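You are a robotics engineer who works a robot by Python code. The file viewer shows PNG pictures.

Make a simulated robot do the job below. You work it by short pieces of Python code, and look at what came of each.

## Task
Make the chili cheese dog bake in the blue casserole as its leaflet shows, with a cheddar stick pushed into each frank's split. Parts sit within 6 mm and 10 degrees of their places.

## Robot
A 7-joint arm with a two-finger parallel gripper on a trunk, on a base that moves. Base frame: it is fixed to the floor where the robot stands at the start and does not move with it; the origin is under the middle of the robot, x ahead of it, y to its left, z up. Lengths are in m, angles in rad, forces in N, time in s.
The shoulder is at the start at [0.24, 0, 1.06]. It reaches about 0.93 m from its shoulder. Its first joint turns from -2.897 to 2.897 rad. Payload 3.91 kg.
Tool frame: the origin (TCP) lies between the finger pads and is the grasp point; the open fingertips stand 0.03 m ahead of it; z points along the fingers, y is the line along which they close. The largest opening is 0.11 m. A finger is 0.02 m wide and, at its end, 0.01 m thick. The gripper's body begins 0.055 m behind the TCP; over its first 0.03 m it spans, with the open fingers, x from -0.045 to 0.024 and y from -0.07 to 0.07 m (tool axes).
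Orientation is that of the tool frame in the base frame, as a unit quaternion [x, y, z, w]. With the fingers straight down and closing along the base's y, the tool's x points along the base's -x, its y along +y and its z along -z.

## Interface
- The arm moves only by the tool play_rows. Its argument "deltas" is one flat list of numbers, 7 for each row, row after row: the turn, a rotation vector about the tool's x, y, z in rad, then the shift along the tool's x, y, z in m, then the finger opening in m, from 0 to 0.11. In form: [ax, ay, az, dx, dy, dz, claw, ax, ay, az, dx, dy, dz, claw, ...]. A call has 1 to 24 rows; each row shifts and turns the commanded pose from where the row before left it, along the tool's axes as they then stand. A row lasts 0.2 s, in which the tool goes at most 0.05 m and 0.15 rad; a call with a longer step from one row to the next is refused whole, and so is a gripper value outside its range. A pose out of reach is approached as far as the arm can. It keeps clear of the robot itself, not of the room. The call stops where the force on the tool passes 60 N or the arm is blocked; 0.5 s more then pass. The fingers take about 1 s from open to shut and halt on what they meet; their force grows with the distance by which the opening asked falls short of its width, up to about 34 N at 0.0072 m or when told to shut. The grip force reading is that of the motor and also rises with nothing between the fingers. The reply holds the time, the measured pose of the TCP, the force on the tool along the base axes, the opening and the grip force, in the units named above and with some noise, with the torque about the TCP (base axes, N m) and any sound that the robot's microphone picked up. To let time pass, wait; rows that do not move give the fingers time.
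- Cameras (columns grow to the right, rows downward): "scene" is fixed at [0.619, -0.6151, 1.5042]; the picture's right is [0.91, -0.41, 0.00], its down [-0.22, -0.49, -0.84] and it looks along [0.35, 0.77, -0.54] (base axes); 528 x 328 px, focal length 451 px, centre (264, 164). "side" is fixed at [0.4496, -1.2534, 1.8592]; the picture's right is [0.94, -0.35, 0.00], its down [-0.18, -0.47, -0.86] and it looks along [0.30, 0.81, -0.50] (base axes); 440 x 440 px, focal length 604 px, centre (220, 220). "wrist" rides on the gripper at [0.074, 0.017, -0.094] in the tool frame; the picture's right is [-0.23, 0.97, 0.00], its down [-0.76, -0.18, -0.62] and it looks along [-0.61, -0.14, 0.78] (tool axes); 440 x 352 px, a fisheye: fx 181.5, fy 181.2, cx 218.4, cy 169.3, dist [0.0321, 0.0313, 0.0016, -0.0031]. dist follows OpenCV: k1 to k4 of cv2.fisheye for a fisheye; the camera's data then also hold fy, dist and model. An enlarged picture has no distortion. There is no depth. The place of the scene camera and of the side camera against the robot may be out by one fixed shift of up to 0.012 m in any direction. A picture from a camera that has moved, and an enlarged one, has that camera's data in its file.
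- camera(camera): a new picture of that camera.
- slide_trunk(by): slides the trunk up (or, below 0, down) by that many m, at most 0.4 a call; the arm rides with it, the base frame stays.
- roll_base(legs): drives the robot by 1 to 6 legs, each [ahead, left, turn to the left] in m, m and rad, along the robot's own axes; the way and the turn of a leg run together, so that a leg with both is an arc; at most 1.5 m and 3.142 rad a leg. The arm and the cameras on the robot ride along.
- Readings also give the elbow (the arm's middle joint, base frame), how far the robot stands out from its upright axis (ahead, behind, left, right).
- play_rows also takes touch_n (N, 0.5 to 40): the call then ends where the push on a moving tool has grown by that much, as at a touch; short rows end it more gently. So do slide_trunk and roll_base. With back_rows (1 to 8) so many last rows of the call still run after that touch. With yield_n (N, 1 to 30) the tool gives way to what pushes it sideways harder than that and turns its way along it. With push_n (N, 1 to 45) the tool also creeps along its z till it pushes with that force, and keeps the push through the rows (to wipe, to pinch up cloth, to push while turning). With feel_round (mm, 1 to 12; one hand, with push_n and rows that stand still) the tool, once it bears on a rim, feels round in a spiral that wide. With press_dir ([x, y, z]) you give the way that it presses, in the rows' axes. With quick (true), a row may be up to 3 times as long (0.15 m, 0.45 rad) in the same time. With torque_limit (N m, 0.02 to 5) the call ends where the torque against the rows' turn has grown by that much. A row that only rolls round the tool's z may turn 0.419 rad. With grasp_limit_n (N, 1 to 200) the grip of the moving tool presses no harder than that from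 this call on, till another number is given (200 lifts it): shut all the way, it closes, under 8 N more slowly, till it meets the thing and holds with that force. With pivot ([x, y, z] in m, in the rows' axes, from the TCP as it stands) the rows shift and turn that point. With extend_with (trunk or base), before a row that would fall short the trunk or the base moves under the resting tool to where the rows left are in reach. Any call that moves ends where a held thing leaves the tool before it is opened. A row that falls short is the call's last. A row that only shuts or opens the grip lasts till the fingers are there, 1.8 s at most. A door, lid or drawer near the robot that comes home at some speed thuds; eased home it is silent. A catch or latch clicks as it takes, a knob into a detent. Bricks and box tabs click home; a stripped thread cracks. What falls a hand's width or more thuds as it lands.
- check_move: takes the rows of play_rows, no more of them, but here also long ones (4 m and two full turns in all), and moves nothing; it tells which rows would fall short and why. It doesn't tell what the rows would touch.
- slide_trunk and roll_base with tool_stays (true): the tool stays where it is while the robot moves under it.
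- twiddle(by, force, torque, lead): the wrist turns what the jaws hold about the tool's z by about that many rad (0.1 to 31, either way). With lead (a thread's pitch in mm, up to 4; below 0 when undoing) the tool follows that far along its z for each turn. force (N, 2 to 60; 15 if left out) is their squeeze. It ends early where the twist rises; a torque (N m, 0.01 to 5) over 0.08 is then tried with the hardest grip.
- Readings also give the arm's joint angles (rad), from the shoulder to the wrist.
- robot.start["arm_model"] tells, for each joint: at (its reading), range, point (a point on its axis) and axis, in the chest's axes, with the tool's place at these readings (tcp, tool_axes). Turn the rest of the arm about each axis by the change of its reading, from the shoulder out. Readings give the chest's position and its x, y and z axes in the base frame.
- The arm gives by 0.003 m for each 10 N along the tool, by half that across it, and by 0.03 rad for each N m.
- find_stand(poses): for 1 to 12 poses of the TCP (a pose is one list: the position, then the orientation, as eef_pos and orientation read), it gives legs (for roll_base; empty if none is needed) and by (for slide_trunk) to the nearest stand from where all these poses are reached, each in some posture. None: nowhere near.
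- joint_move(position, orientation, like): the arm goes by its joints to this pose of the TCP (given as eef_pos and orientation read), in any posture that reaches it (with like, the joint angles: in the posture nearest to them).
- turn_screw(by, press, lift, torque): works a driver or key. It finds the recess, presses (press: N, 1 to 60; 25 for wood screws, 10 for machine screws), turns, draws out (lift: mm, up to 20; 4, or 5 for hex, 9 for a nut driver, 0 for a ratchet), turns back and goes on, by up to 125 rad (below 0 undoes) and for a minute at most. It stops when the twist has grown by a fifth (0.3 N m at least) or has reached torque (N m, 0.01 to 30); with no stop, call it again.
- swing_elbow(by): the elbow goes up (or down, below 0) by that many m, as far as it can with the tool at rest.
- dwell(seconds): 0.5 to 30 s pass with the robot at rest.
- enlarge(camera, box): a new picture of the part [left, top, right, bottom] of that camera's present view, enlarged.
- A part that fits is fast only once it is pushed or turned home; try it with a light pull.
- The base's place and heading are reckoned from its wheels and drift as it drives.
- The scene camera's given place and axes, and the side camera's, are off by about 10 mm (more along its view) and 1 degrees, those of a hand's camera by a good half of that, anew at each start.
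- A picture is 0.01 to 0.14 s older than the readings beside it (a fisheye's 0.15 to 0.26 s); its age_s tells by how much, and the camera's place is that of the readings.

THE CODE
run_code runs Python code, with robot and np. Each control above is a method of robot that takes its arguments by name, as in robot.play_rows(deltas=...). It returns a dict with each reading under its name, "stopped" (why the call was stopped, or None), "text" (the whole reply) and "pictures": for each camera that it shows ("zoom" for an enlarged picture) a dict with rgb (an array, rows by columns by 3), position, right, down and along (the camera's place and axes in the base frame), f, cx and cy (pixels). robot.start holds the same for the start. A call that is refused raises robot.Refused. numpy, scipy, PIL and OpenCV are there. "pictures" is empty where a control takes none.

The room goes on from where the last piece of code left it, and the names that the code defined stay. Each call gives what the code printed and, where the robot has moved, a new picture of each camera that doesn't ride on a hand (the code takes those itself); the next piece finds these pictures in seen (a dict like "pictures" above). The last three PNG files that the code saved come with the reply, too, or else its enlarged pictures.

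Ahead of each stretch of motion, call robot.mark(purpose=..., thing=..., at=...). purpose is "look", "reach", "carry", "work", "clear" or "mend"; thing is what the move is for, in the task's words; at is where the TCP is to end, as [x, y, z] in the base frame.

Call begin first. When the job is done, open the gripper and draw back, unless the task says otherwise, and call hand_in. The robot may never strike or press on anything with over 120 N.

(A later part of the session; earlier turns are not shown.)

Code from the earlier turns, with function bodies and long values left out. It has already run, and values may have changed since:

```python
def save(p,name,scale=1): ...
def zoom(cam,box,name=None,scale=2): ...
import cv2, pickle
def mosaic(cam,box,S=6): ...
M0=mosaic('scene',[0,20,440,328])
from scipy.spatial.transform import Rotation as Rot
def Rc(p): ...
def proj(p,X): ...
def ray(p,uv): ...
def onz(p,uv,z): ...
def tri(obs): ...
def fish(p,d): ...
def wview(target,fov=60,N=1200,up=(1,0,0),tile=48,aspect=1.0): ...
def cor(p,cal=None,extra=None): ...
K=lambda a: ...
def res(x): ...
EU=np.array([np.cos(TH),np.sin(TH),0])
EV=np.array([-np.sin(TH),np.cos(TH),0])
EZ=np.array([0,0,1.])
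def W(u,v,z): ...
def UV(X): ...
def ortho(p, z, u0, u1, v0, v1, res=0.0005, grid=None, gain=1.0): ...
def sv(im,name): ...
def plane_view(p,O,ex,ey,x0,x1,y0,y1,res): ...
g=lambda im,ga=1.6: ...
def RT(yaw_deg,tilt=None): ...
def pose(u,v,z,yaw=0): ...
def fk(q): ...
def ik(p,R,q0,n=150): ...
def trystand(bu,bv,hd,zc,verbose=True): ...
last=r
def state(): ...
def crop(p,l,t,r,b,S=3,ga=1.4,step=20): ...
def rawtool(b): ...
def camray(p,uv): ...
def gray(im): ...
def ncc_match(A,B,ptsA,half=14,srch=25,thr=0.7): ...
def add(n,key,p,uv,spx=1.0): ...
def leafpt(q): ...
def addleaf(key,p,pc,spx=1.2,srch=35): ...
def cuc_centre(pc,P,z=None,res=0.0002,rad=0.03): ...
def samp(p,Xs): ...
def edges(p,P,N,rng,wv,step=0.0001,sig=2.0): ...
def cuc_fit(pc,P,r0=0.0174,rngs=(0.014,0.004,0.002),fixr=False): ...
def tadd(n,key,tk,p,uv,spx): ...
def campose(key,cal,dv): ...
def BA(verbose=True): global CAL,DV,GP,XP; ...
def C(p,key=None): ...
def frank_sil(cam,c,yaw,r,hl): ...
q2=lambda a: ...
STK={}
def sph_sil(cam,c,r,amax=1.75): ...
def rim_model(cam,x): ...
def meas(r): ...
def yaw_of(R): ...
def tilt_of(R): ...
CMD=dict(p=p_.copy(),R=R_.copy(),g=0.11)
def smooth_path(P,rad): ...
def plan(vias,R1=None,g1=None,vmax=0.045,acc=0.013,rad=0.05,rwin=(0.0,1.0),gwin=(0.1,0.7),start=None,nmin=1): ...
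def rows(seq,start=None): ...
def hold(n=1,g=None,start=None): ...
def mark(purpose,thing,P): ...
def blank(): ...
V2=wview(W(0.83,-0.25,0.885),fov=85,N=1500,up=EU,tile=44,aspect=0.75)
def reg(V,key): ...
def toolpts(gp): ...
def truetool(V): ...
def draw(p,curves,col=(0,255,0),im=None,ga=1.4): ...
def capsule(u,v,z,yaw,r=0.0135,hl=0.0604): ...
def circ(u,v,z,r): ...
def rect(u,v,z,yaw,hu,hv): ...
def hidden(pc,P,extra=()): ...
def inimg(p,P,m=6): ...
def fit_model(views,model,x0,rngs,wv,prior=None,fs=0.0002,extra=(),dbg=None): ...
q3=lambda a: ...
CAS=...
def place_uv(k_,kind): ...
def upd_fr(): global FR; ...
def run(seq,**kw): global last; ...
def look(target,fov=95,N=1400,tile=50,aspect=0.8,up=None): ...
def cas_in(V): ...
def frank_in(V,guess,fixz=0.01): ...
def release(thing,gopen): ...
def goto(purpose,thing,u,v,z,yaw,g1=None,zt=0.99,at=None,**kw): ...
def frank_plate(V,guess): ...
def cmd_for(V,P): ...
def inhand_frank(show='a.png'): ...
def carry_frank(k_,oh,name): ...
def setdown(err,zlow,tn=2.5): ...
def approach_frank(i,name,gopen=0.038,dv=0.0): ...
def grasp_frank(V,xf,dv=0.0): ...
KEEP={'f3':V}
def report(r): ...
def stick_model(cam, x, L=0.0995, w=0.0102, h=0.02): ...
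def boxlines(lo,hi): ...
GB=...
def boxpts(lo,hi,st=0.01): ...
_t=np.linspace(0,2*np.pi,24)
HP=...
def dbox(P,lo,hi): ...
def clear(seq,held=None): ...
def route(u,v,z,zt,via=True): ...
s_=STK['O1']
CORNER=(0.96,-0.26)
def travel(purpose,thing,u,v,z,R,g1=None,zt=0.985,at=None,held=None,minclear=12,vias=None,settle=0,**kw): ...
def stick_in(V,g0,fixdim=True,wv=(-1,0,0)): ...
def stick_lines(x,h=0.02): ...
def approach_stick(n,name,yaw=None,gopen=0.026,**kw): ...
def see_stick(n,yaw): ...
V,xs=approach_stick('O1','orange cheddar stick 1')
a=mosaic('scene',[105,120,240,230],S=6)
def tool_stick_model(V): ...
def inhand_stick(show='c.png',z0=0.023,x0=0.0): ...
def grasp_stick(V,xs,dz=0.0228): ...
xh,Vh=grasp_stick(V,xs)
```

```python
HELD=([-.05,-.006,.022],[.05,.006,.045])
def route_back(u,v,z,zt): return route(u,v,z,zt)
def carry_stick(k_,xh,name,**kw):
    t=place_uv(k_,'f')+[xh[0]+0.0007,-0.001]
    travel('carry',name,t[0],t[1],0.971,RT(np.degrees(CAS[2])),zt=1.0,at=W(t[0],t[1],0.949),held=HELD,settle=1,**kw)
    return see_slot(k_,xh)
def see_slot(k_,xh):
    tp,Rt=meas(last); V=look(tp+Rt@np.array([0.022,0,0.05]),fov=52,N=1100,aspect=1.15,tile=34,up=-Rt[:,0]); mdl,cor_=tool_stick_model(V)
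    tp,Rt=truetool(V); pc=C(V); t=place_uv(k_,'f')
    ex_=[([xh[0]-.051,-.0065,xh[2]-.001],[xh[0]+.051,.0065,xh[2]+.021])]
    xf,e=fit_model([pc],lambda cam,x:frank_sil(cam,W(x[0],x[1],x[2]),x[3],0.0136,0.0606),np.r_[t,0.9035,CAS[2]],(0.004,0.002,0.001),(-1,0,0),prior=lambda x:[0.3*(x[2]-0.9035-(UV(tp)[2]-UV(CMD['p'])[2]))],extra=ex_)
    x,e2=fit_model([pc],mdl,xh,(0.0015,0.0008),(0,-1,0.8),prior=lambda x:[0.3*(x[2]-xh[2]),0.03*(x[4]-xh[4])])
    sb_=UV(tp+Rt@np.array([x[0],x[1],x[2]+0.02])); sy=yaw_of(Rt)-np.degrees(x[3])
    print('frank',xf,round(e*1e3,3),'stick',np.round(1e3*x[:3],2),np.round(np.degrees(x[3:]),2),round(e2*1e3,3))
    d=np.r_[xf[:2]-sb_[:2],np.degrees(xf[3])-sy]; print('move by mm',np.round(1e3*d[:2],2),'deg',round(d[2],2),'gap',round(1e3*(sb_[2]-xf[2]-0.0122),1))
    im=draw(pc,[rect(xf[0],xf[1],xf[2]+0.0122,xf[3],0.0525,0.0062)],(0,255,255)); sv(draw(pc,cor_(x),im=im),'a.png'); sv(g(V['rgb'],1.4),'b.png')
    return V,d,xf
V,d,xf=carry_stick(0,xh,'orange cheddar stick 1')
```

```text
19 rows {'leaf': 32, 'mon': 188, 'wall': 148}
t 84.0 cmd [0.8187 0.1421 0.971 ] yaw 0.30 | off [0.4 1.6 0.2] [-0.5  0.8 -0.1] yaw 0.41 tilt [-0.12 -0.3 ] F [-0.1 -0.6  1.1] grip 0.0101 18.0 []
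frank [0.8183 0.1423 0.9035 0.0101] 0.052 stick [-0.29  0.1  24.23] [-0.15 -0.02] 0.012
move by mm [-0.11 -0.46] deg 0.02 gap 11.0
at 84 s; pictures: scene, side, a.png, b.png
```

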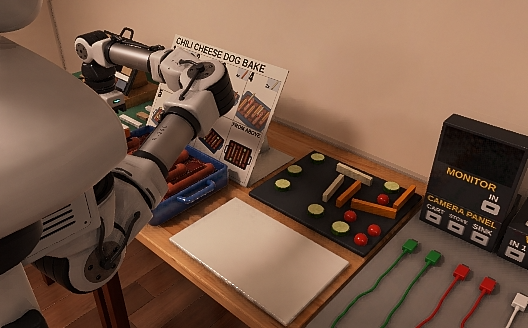

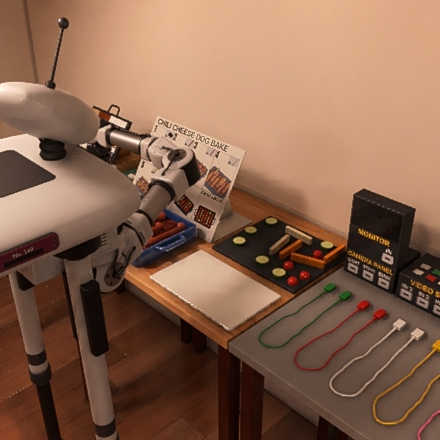

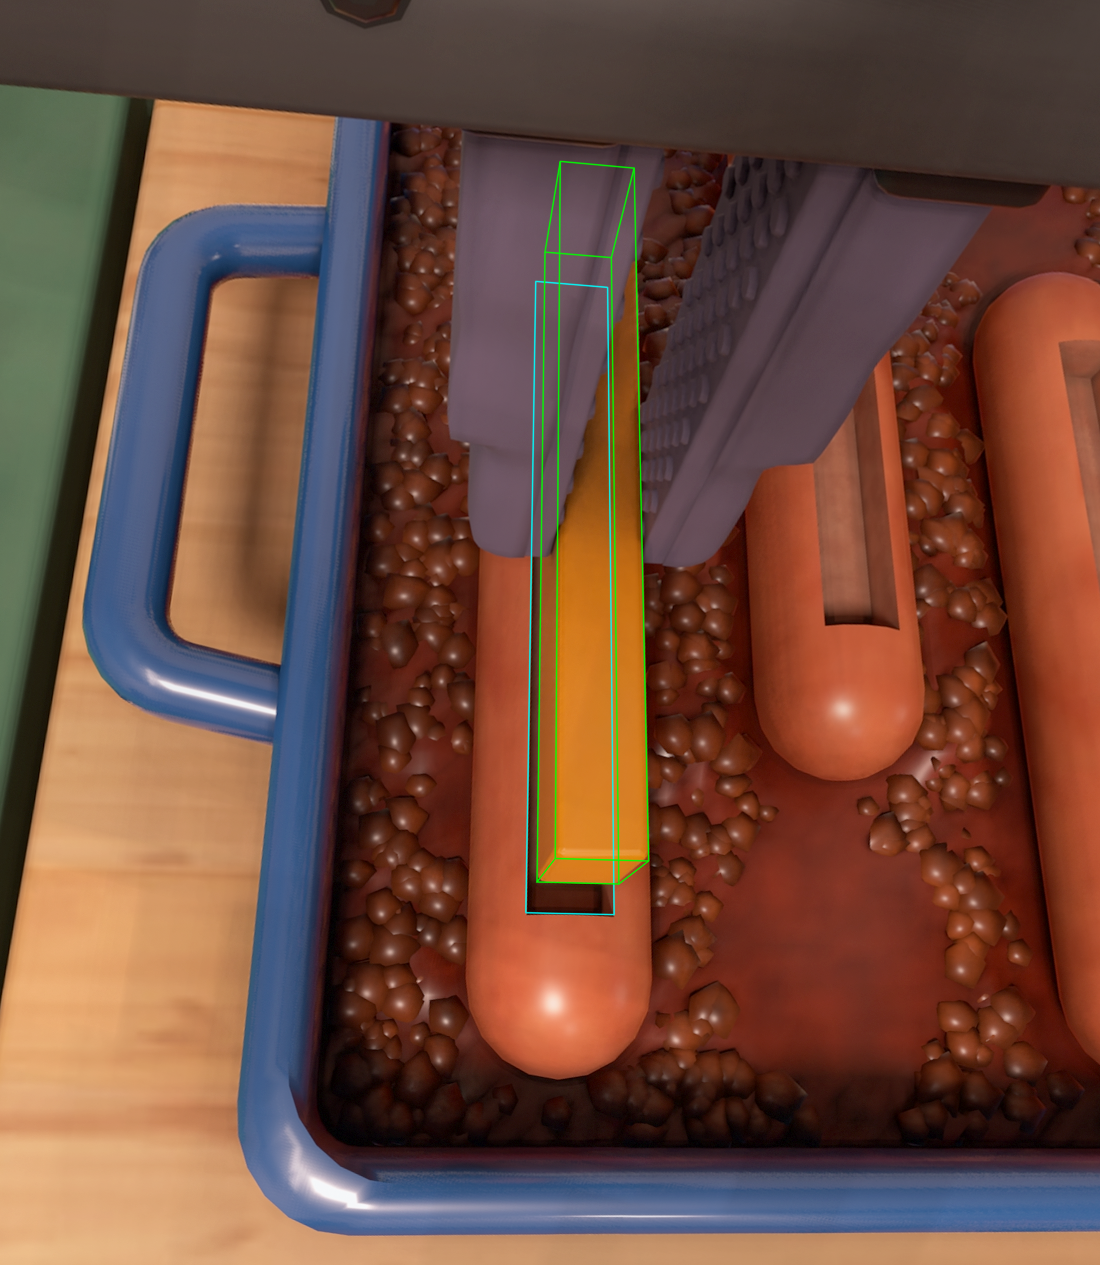

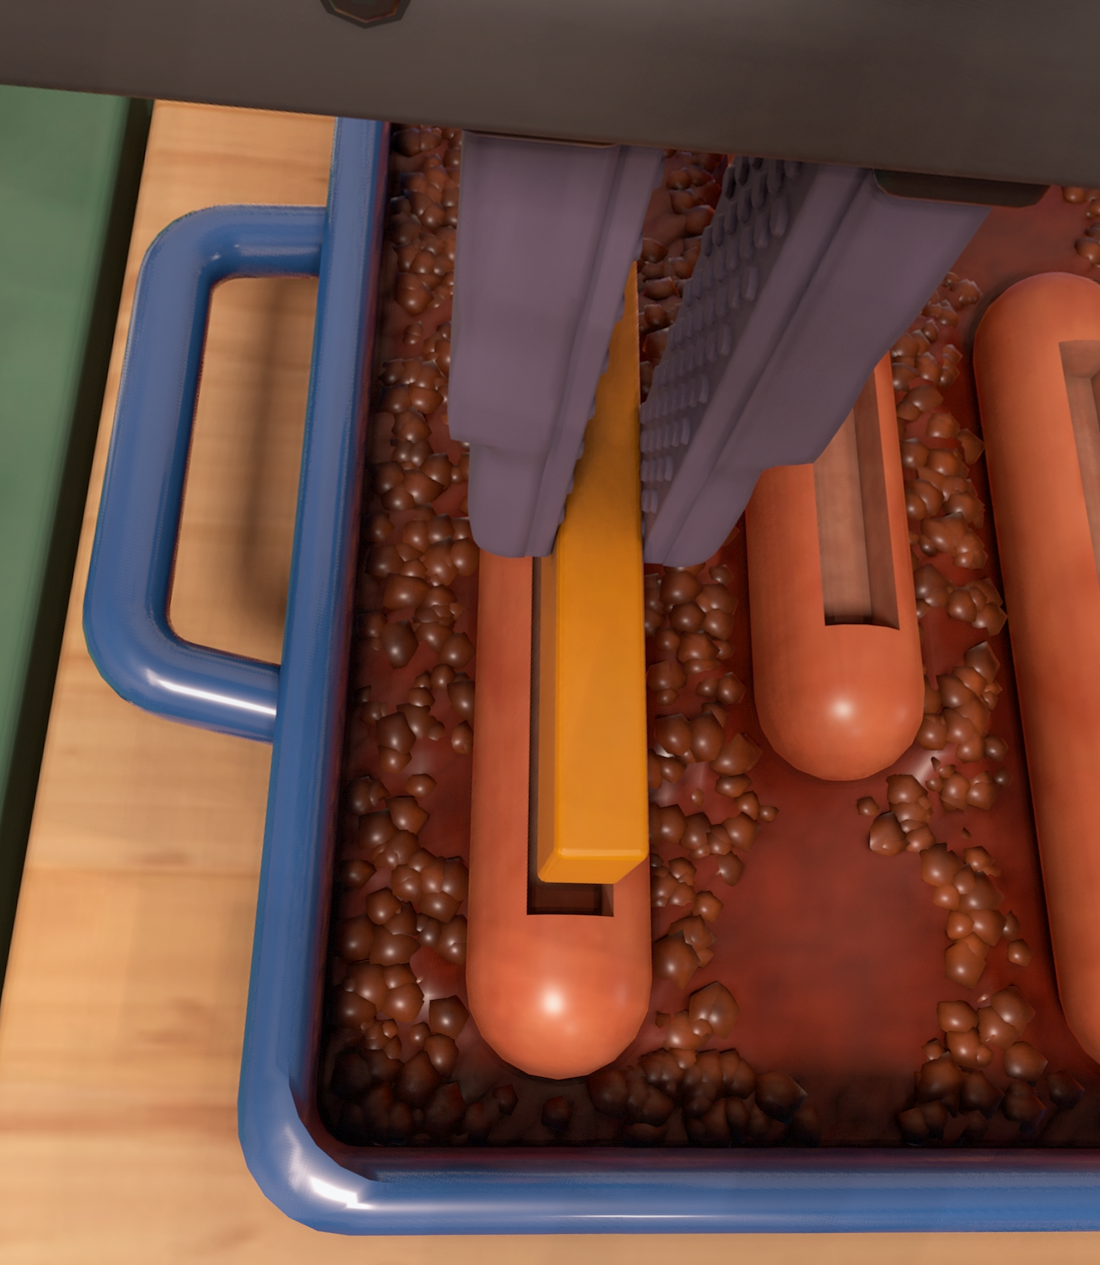

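```python
def lower_stick(d,name,tn=3,zlow=0.945):
    p0=UV(CMD['p']); c=p0[:2]+d[:2]; Rn=Rot.from_rotvec([0,0,np.radians(d[2])]).as_matrix()@CMD['R']
    mark('work',name,W(c[0],c[1],0.949))
    return run(plan([W(c[0],c[1],p0[2]-0.005),W(c[0],c[1],zlow)],Rn,vmax=0.004,acc=0.005,rad=0.002,rwin=(0,0.25)),touch_n=tn)
r=lower_stick(d,'orange cheddar stick 1'); print(r['text'])
V,d,xf=see_slot(0,xh)
```

```text
t 86.1 cmd [0.8186 0.1416 0.9485] yaw 0.32 | off [-0.8  2.2  1. ] [-0.8  0.9 -1. ] yaw 0.34 tilt [-0.05 -0.25] F [-0.2 -0.6  0.6] grip 0.0101 17.9 ['stopped in row 7: the force on the tool changed by as much as was asked; the commanded pos']
time_s: 86.1
eef_pos: [0.6927, 0.458, 0.9495]
orientation: [-0.208, 0.978, -0.003, 0.001]
force: [0.0, -0.6, 0.6]
torque: [0.0, -0.03, 0.02]
grip_width: 0.0101
gripper_force: 17.9
joint angles: [-0.154, 1.855, -1.607, 1.604, 1.855, -1.532, 1.733]
elbow: [0.858, 0.1377, 1.1593]
joints allow a turn about the tool's z of: [1.396, -4.712]
trunk travel left (down, up): [-0.575, 0.108]
robot x, y, heading: [0.3647, -0.1738, 0.4]
stands out: [0.642, 0.34, 0.504, 0.34]
chest position: [0.4935, -0.114, 1.0597]
chest axes: [[0.9199, 0.3922, 0.0], [-0.3922, 0.9199, 0.0], [0.0, 0.0, 1.0]]
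stopped in row 7: the force on the tool changed by as much as was asked; the commanded pose now lies on the row's line, as far along as the tool got
frank [0.8184 0.1423 0.9053 0.0076] 0.05 stick [-1.5   0.16 24.21] [-0.15 -0.02] 0.022
move by mm [-0.8  -0.13] deg -0.05 gap -14.2
at 86 s; pictures: scene, side, a.png, b.png
```

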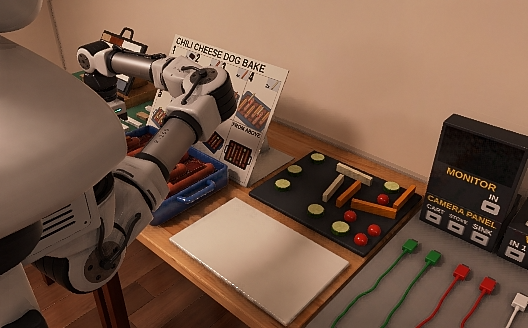

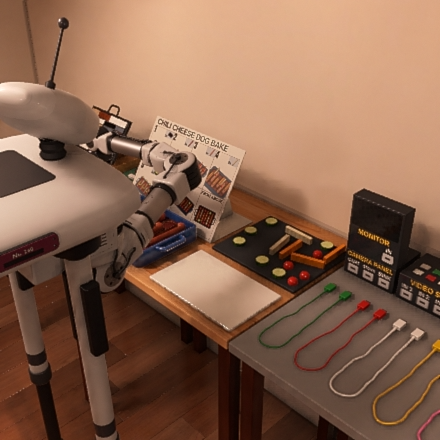

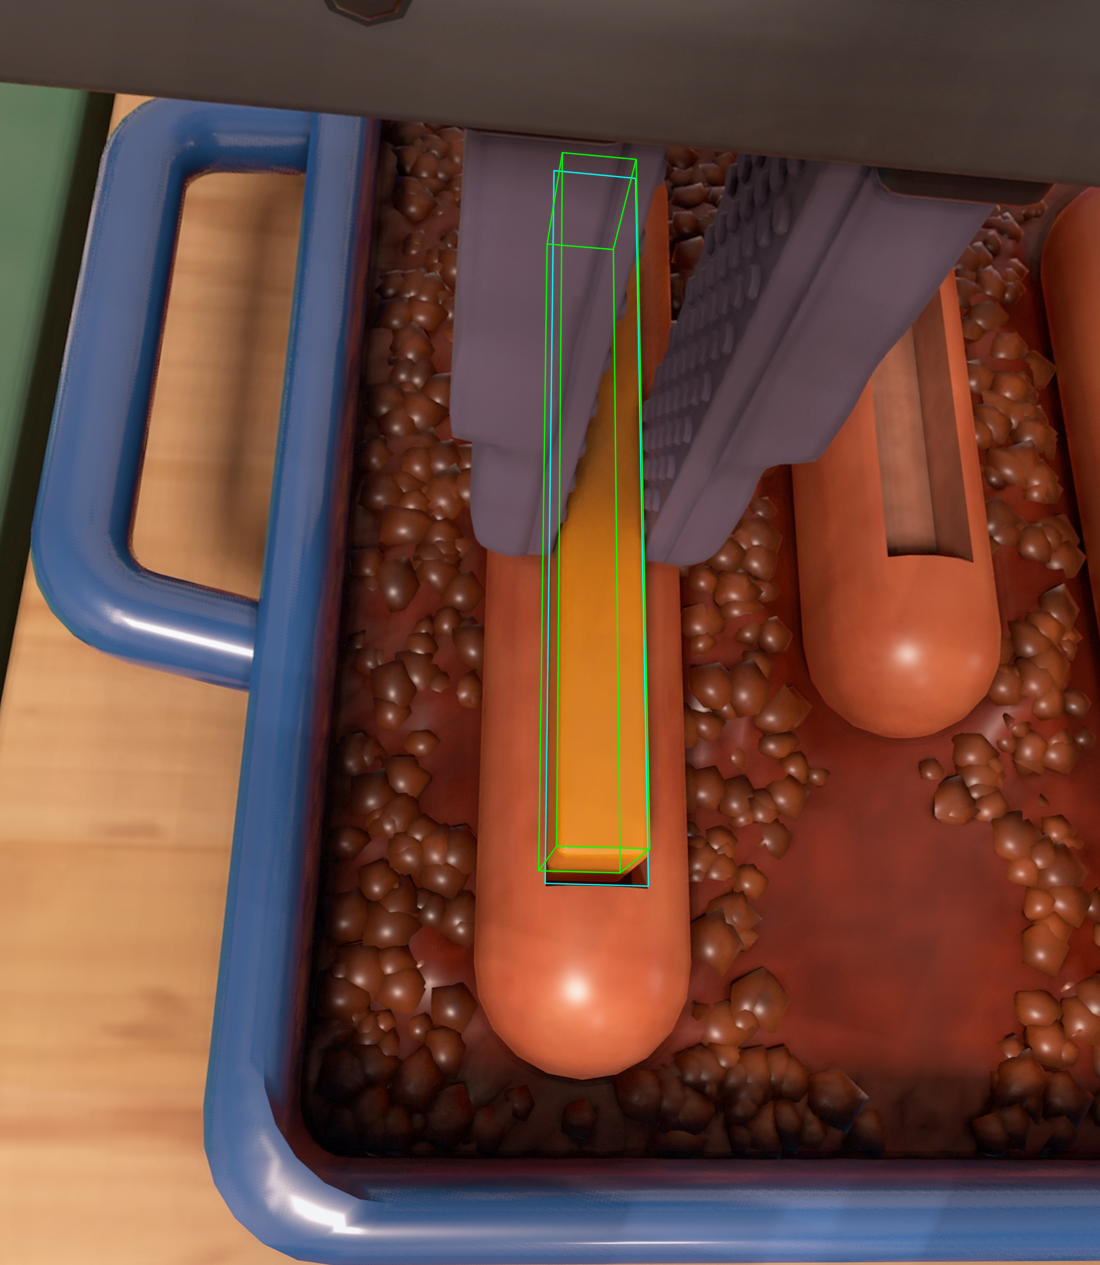

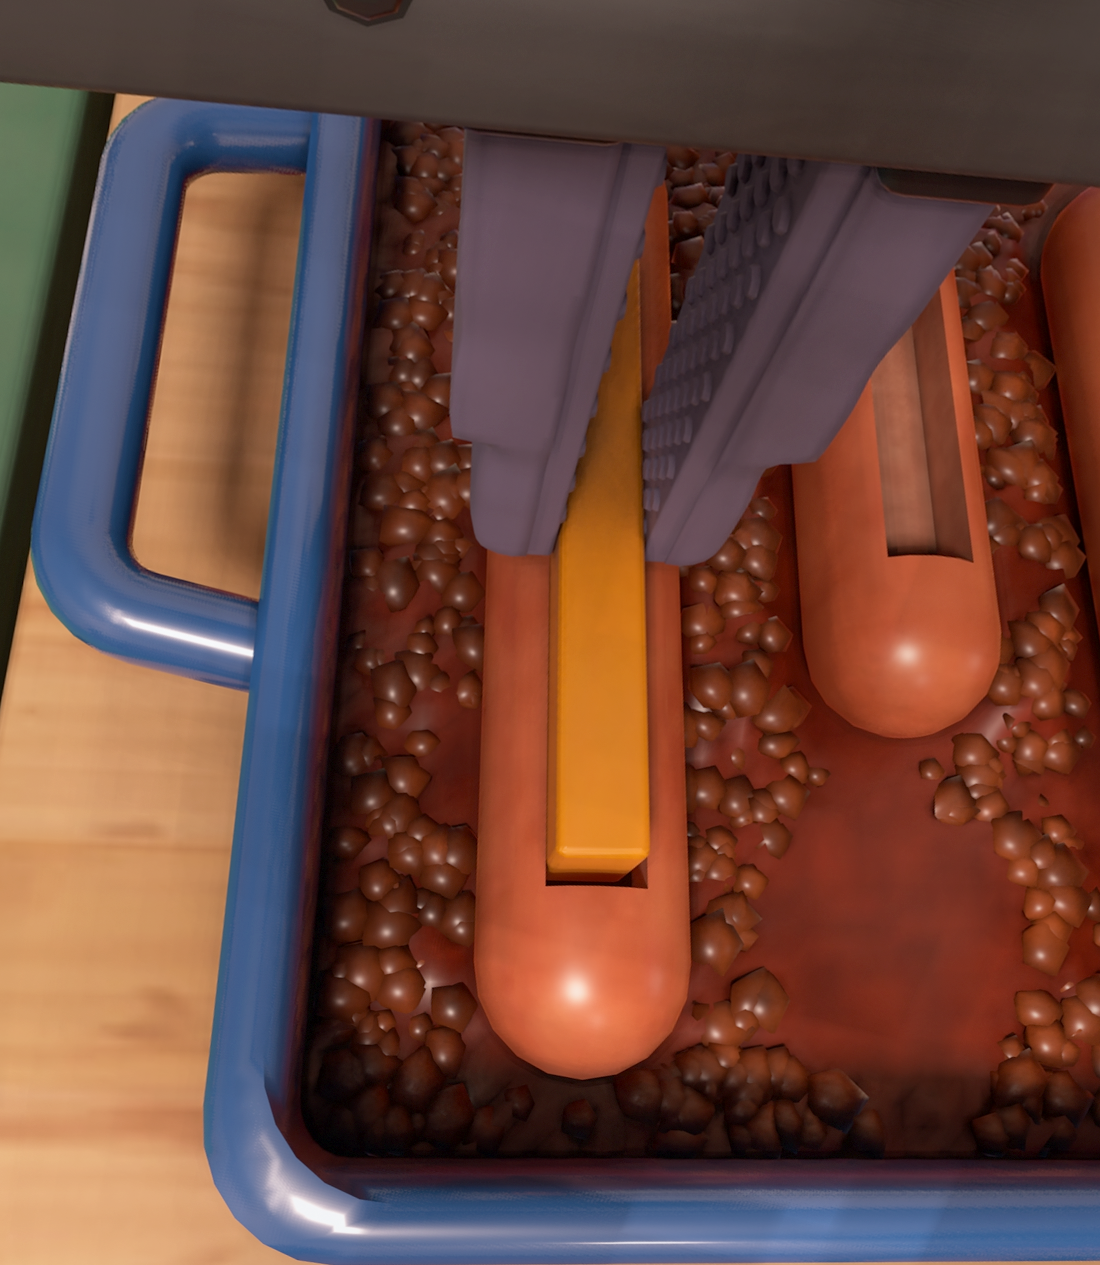

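```python
z_before=UV(CMD['p'])[2]
r=robot.play_rows(deltas=rows(hold(6)),push_n=12); last=r; print(r['text']); report(r)
V,d,xf=see_slot(0,xh)
```

```text
time_s: 87.6
eef_pos: [0.6926, 0.458, 0.9494]
orientation: [-0.207, 0.978, -0.001, 0.001]
force: [0.7, -0.3, 10.1]
mean force: [0.82, -0.34, 10.69]
torque: [0.0, 0.0, 0.0]
grip_width: 0.0101
gripper_force: 18.1
joint angles: [-0.154, 1.852, -1.606, 1.604, 1.85, -1.531, 1.733]
elbow: [0.862, 0.1401, 1.158]
joints allow a turn about the tool's z of: [1.396, -4.712]
trunk travel left (down, up): [-0.575, 0.108]
robot x, y, heading: [0.3647, -0.1738, 0.4]
stands out: [0.642, 0.34, 0.504, 0.34]
chest position: [0.4935, -0.1142, 1.06]
chest axes: [[0.9199, 0.3922, 0.0006], [-0.3922, 0.9199, 0.0006], [-0.0003, -0.0008, 1.0]]
t 87.6 cmd [0.8186 0.1416 0.9485] yaw 0.32 | off [-0.8  2.2  0.9] [-0.2  1.8 -0.9] yaw 0.32 tilt [-0.01 -0.03] F [ 0.5 -0.6 10.1] grip 0.0101 18.1 ['mean force: [0.82, -0.34, 10.69]']
frank [0.8192 0.1434 0.9057 0.0075] 0.05 stick [-1.57  0.15 24.22] [-0.14 -0.02] 0.024
move by mm [-0.76 -0.13] deg -0.04 gap -14.5
at 88 s; pictures: scene, side, a.png, b.png
```

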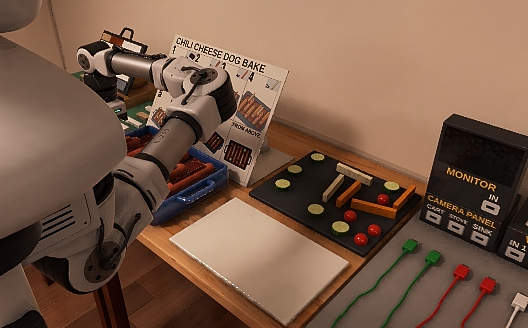

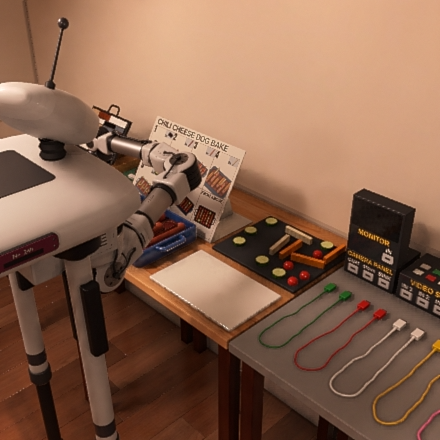

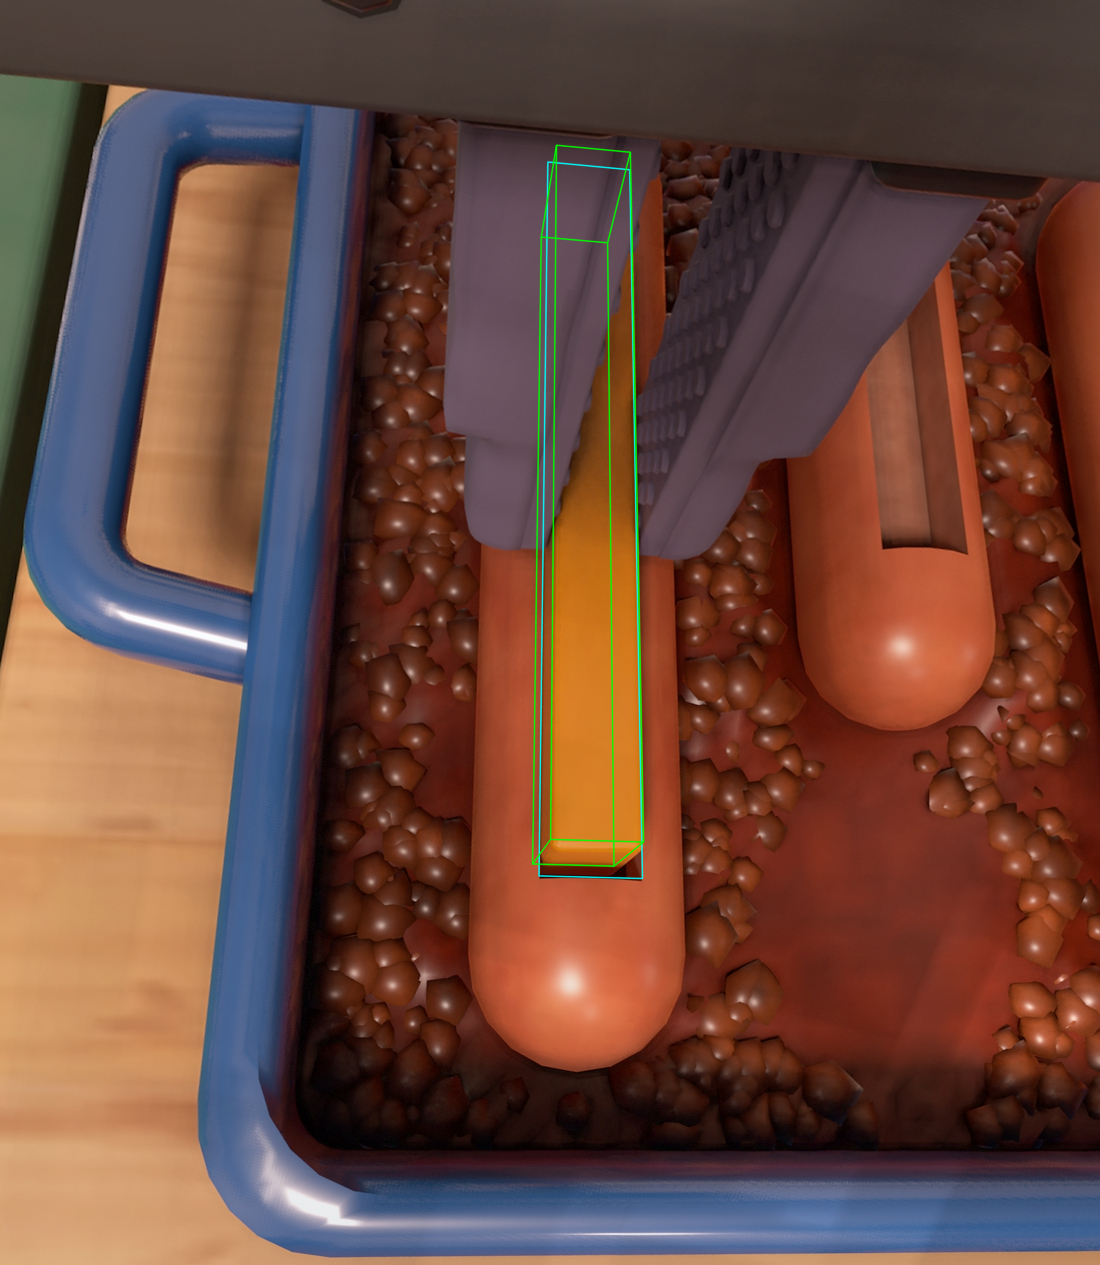

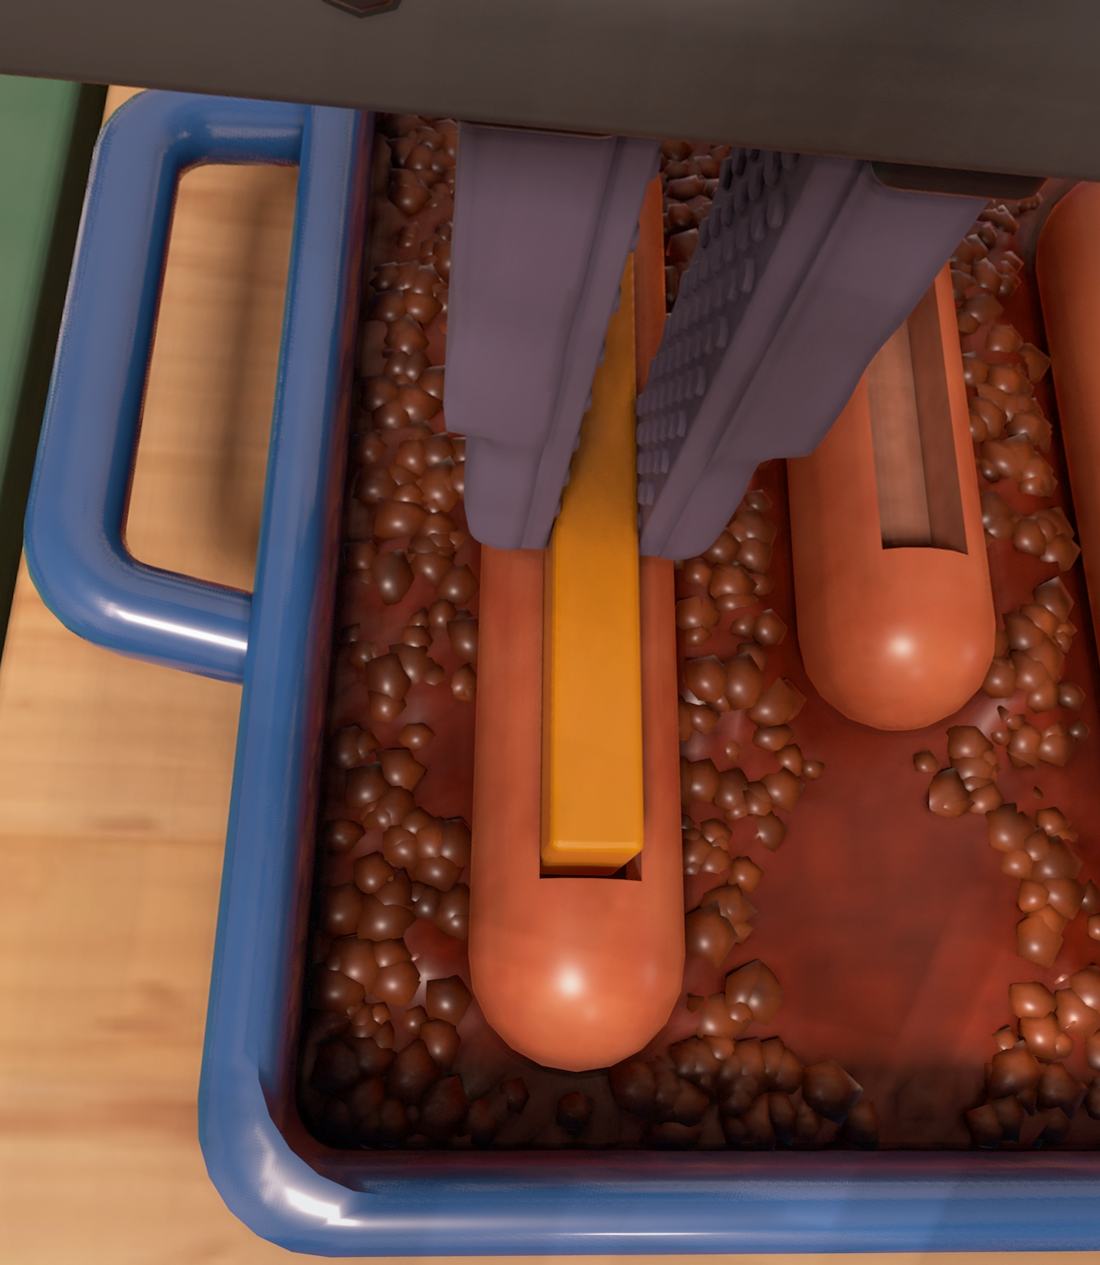

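```python
Vp=V; xfp=xf; tpp=truetool(V)[0]
CMD['p']=CMD['p']-np.array([0,0,0.0033])
p0=UV(CMD['p']); seq=plan([W(p0[0],p0[1],p0[2]+0.0055)],vmax=0.003,acc=0.004); seq+=hold(3,None,seq[-1]); r=run(seq); print(r['text'])
V,d,xf=see_slot(0,xh)
def relfrank(V,k_):
    tp,Rt=truetool(V); ex_=[([-.051,-.0065,.02],[.051,.0065,.034])]
    x,e=fit_model([C(V)],lambda cam,x:frank_sil(cam,W(x[0],x[1],x[2]),x[3],0.0136,0.0606),np.r_[place_uv(k_,'f'),0.905,CAS[2]],(0.004,0.002,0.001),(-1,0,0),extra=ex_)
    return np.round(1e3*(x[:3]-UV(tp)),2)
print(relfrank(Vp,0),relfrank(V,0))
```

```text
t 88.9 cmd [0.8186 0.1416 0.9507] yaw 0.32 | off [-1.2  0.9 -1.6] [-1.4  1.4 -1.6] yaw 0.40 tilt [ 0.02 -0.18] F [-0.5  0.3  0.7] grip 0.0101 18.5 ['mean force: [0.34, -0.08, 0.58]']
time_s: 88.9
eef_pos: [0.6928, 0.4567, 0.9491]
orientation: [-0.207, 0.978, -0.003, 0.0]
force: [-0.6, 0.1, 0.7]
mean force: [0.34, -0.08, 0.58]
torque: [0.02, 0.01, 0.01]
grip_width: 0.0101
gripper_force: 18.5
joint angles: [-0.152, 1.852, -1.602, 1.607, 1.852, -1.536, 1.735]
elbow: [0.862, 0.1401, 1.158]
joints allow a turn about the tool's z of: [1.396, -4.712]
trunk travel left (down, up): [-0.575, 0.108]
robot x, y, heading: [0.3647, -0.1738, 0.4]
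stands out: [0.642, 0.34, 0.504, 0.34]
chest position: [0.4942, -0.1139, 1.0599]
chest axes: [[0.9199, 0.3922, 0.0], [-0.3922, 0.9199, 0.0], [0.0, 0.0, 1.0]]
frank [0.8187 0.1436 0.907  0.008 ] 0.049 stick [-3.2  -1.9  34.28] [-0.13 -0.03] 0.023
move by mm [-1.71  2.63] deg -0.07 gap -24.4
[  0.81   0.05 -41.71] [  1.53   0.61 -42.  ]
at 89 s; pictures: scene, side, a.png, b.png
```

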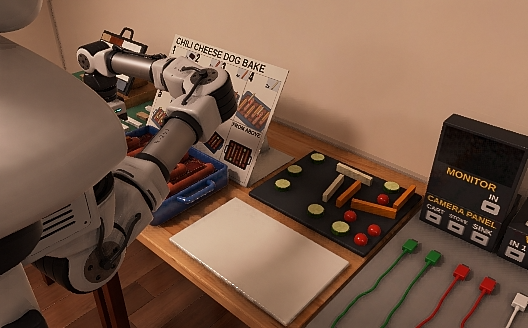

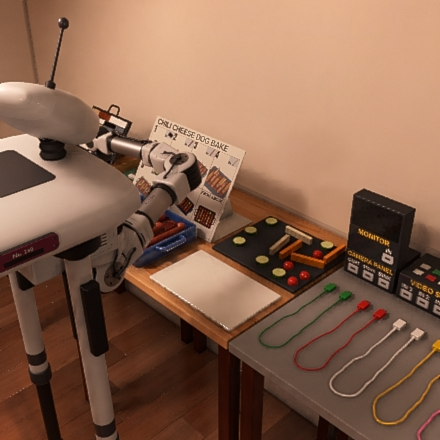

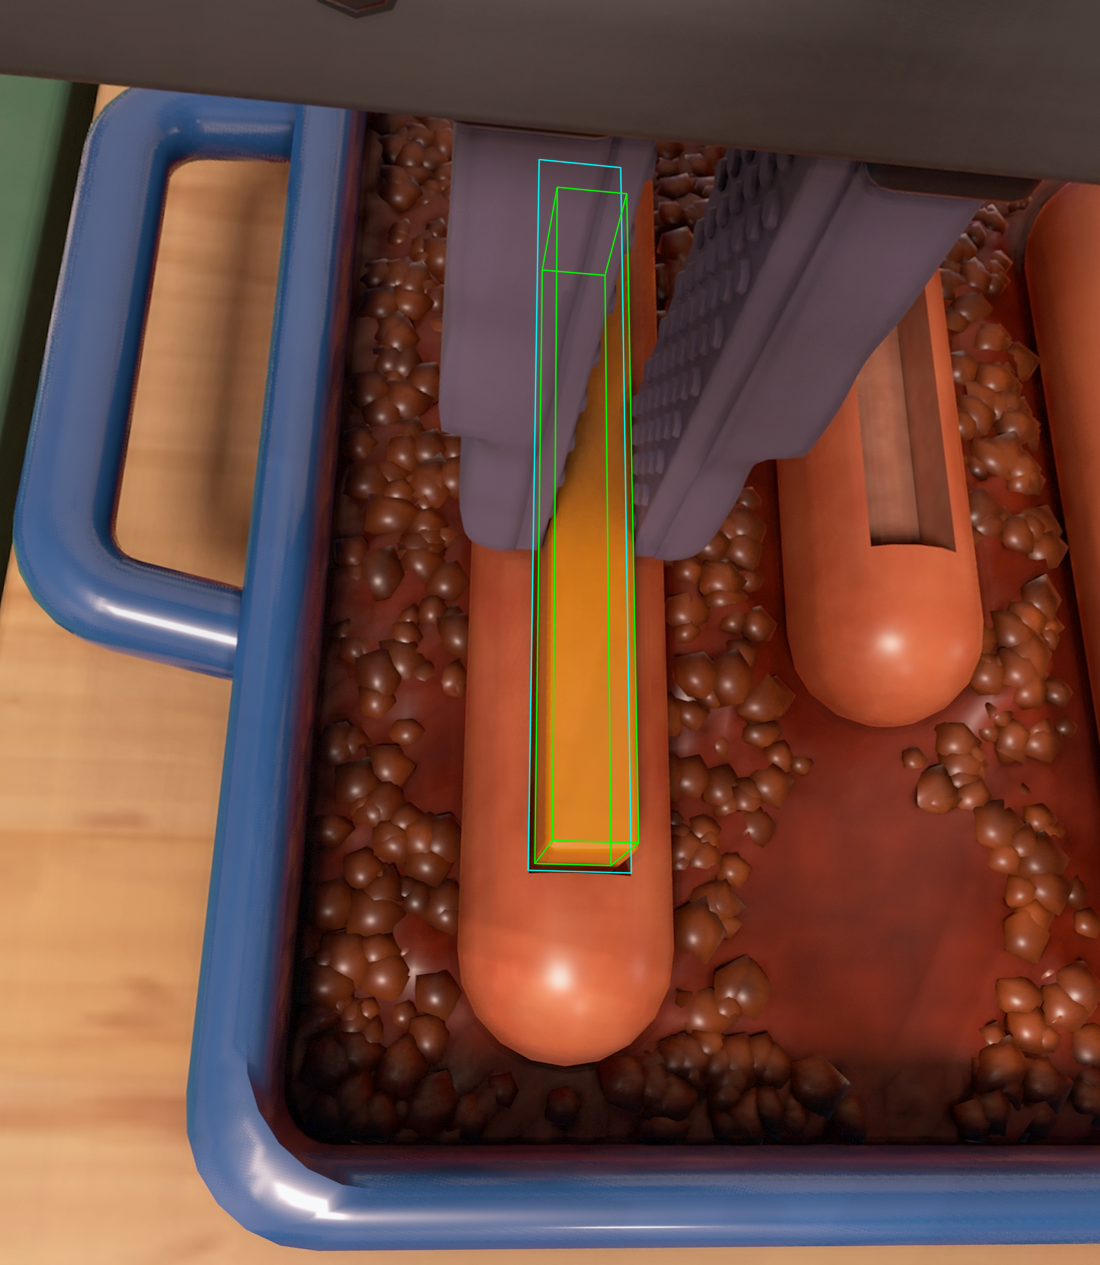

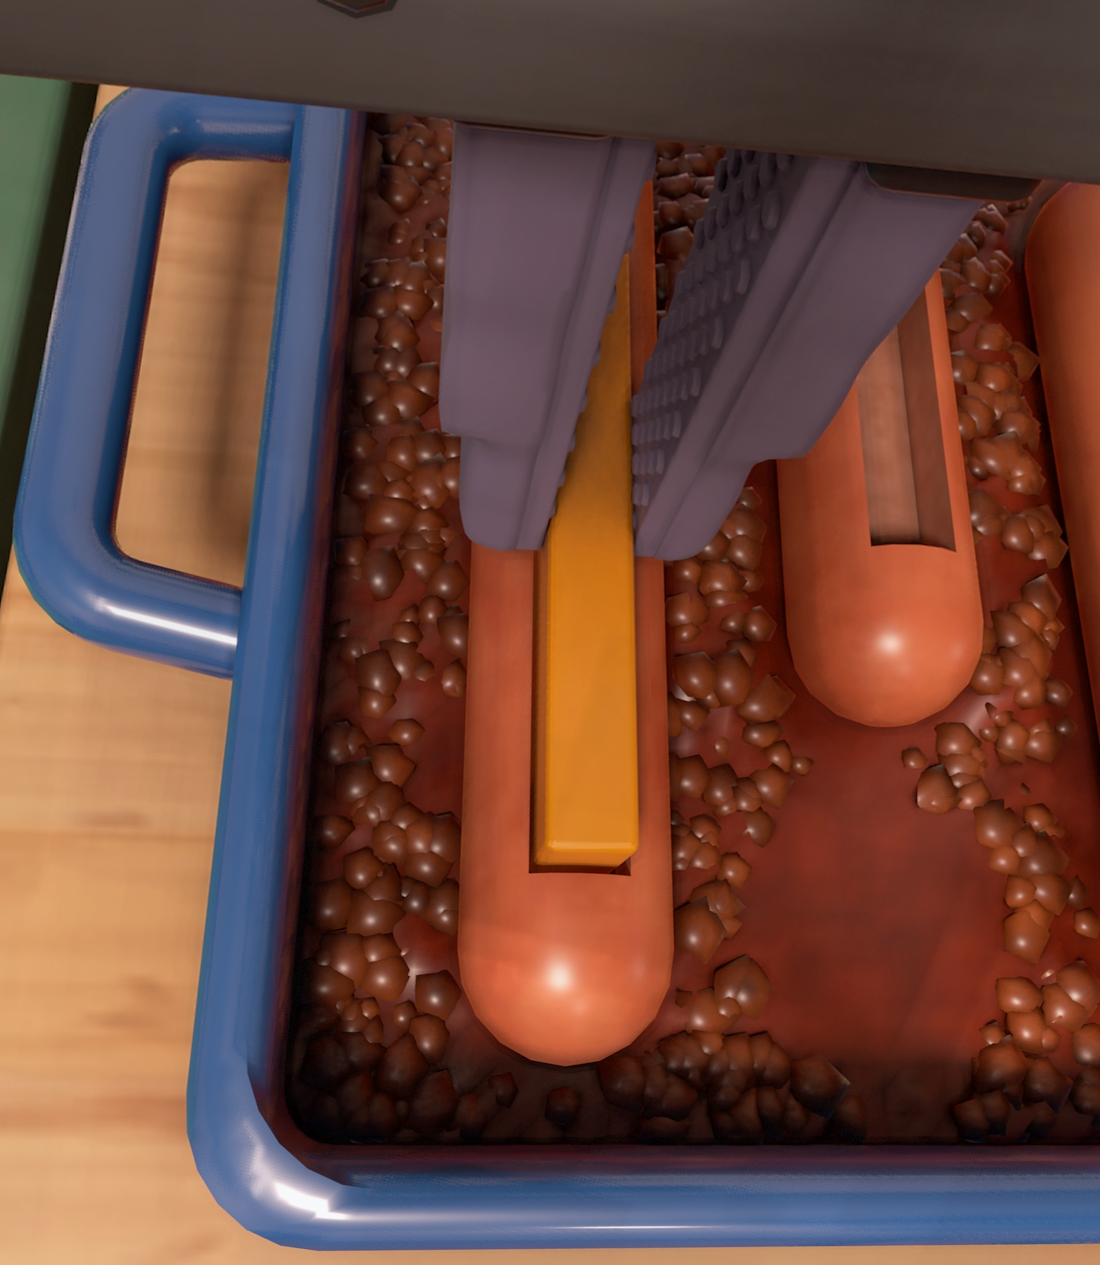

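```python
def vplane(p,S_a,S_b,zr=(-0.018,0.004),pad=0.005,res=0.00005):
    a=S_b-S_a; a[2]=0; L=np.linalg.norm(a); a/=L
    im=plane_view(p,S_a,a,-EZ,-pad,L+pad,-zr[1],-zr[0],res); im=g(im,2.0).copy()
    for z in range(0,18,2): y=int((z*1e-3+zr[1])/res); cv2.line(im,(0,y),(30,y),(0,255,255),1); cv2.putText(im,str(z),(32,y+4),0,.4,(0,255,255),1)
    return im
ims=[vplane(C(V2),XP['S00'],XP['S01']),vplane(C(M0),XP['S50'],XP['S51']),vplane(C(V2),XP['S30'],XP['S31'])]
pc=C(KEEP['f6']); tp_=onz(pc,[(422,350),(474,353)],0.9150); ims.append(vplane(pc,tp_[0],tp_[1]))
sv(np.hstack(ims),'a.png')
```

```text
at 89 s; pictures: a.png
```

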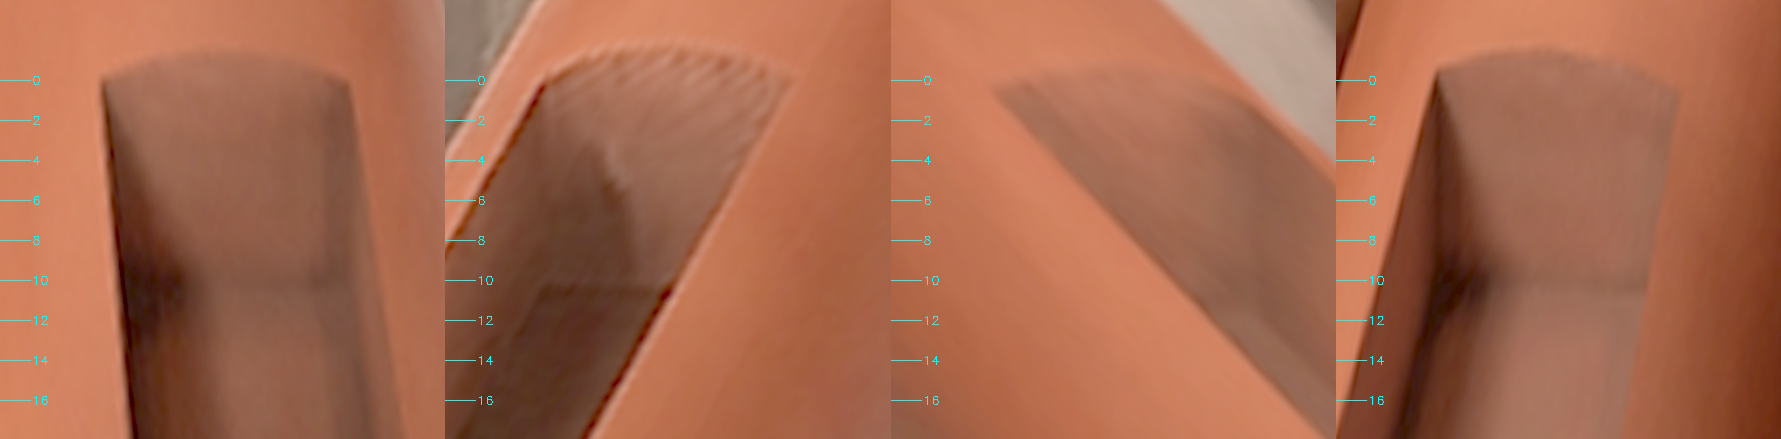

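```python
CMD['p']=CMD['p']-np.array([0,0,0.0017]); p0=UV(CMD['p']); print(p0)
seq=plan([W(p0[0],p0[1]+0.0004,p0[2]-0.011)],vmax=0.004,acc=0.004); seq+=hold(3,None,seq[-1]); r=run(seq)
Vp=look(np.array(r['eef_pos'])+W(-0.022,0,-0.05),fov=52,N=900,aspect=1.15,tile=34); print(relfrank(Vp,0))
seq=plan([W(p0[0],p0[1]+0.0004,p0[2]+0.0025)],vmax=0.005,acc=0.005); seq+=hold(3,None,seq[-1]); r=run(seq)
V=look(np.array(r['eef_pos'])+W(-0.022,0,-0.05),fov=52,N=900,aspect=1.15,tile=34); print(relfrank(V,0))
sv(np.hstack([g(Vp['rgb'],1.4),g(V['rgb'],1.4)]),'a.png')
```

```text
[0.8186 0.1416 0.949 ]
t 90.4 cmd [0.8186 0.142  0.938 ] yaw 0.32 | off [-1.1 -0.  10.1] [-1.4  0.2 10. ] yaw 0.26 tilt [-0.01  0.05] F [ 1.9 -1.9 20.6] grip 0.0101 18.3 ['mean force: [1.76, -0.64, 21.01]']
[  1.08   0.16 -41.61]
t 91.9 cmd [0.8186 0.142  0.9515] yaw 0.32 | off [-1.9  1.7  0.2] [-0.9 -0.5 -1. ] yaw 0.36 tilt [ 0.06 -0.25] F [-0.4  1.1 -0.4] grip 0.0101 17.8 ['mean force: [0.01, -0.22, -0.43]']
[  1.07   0.1  -45.18]
at 92 s; pictures: scene, side, a.png
```

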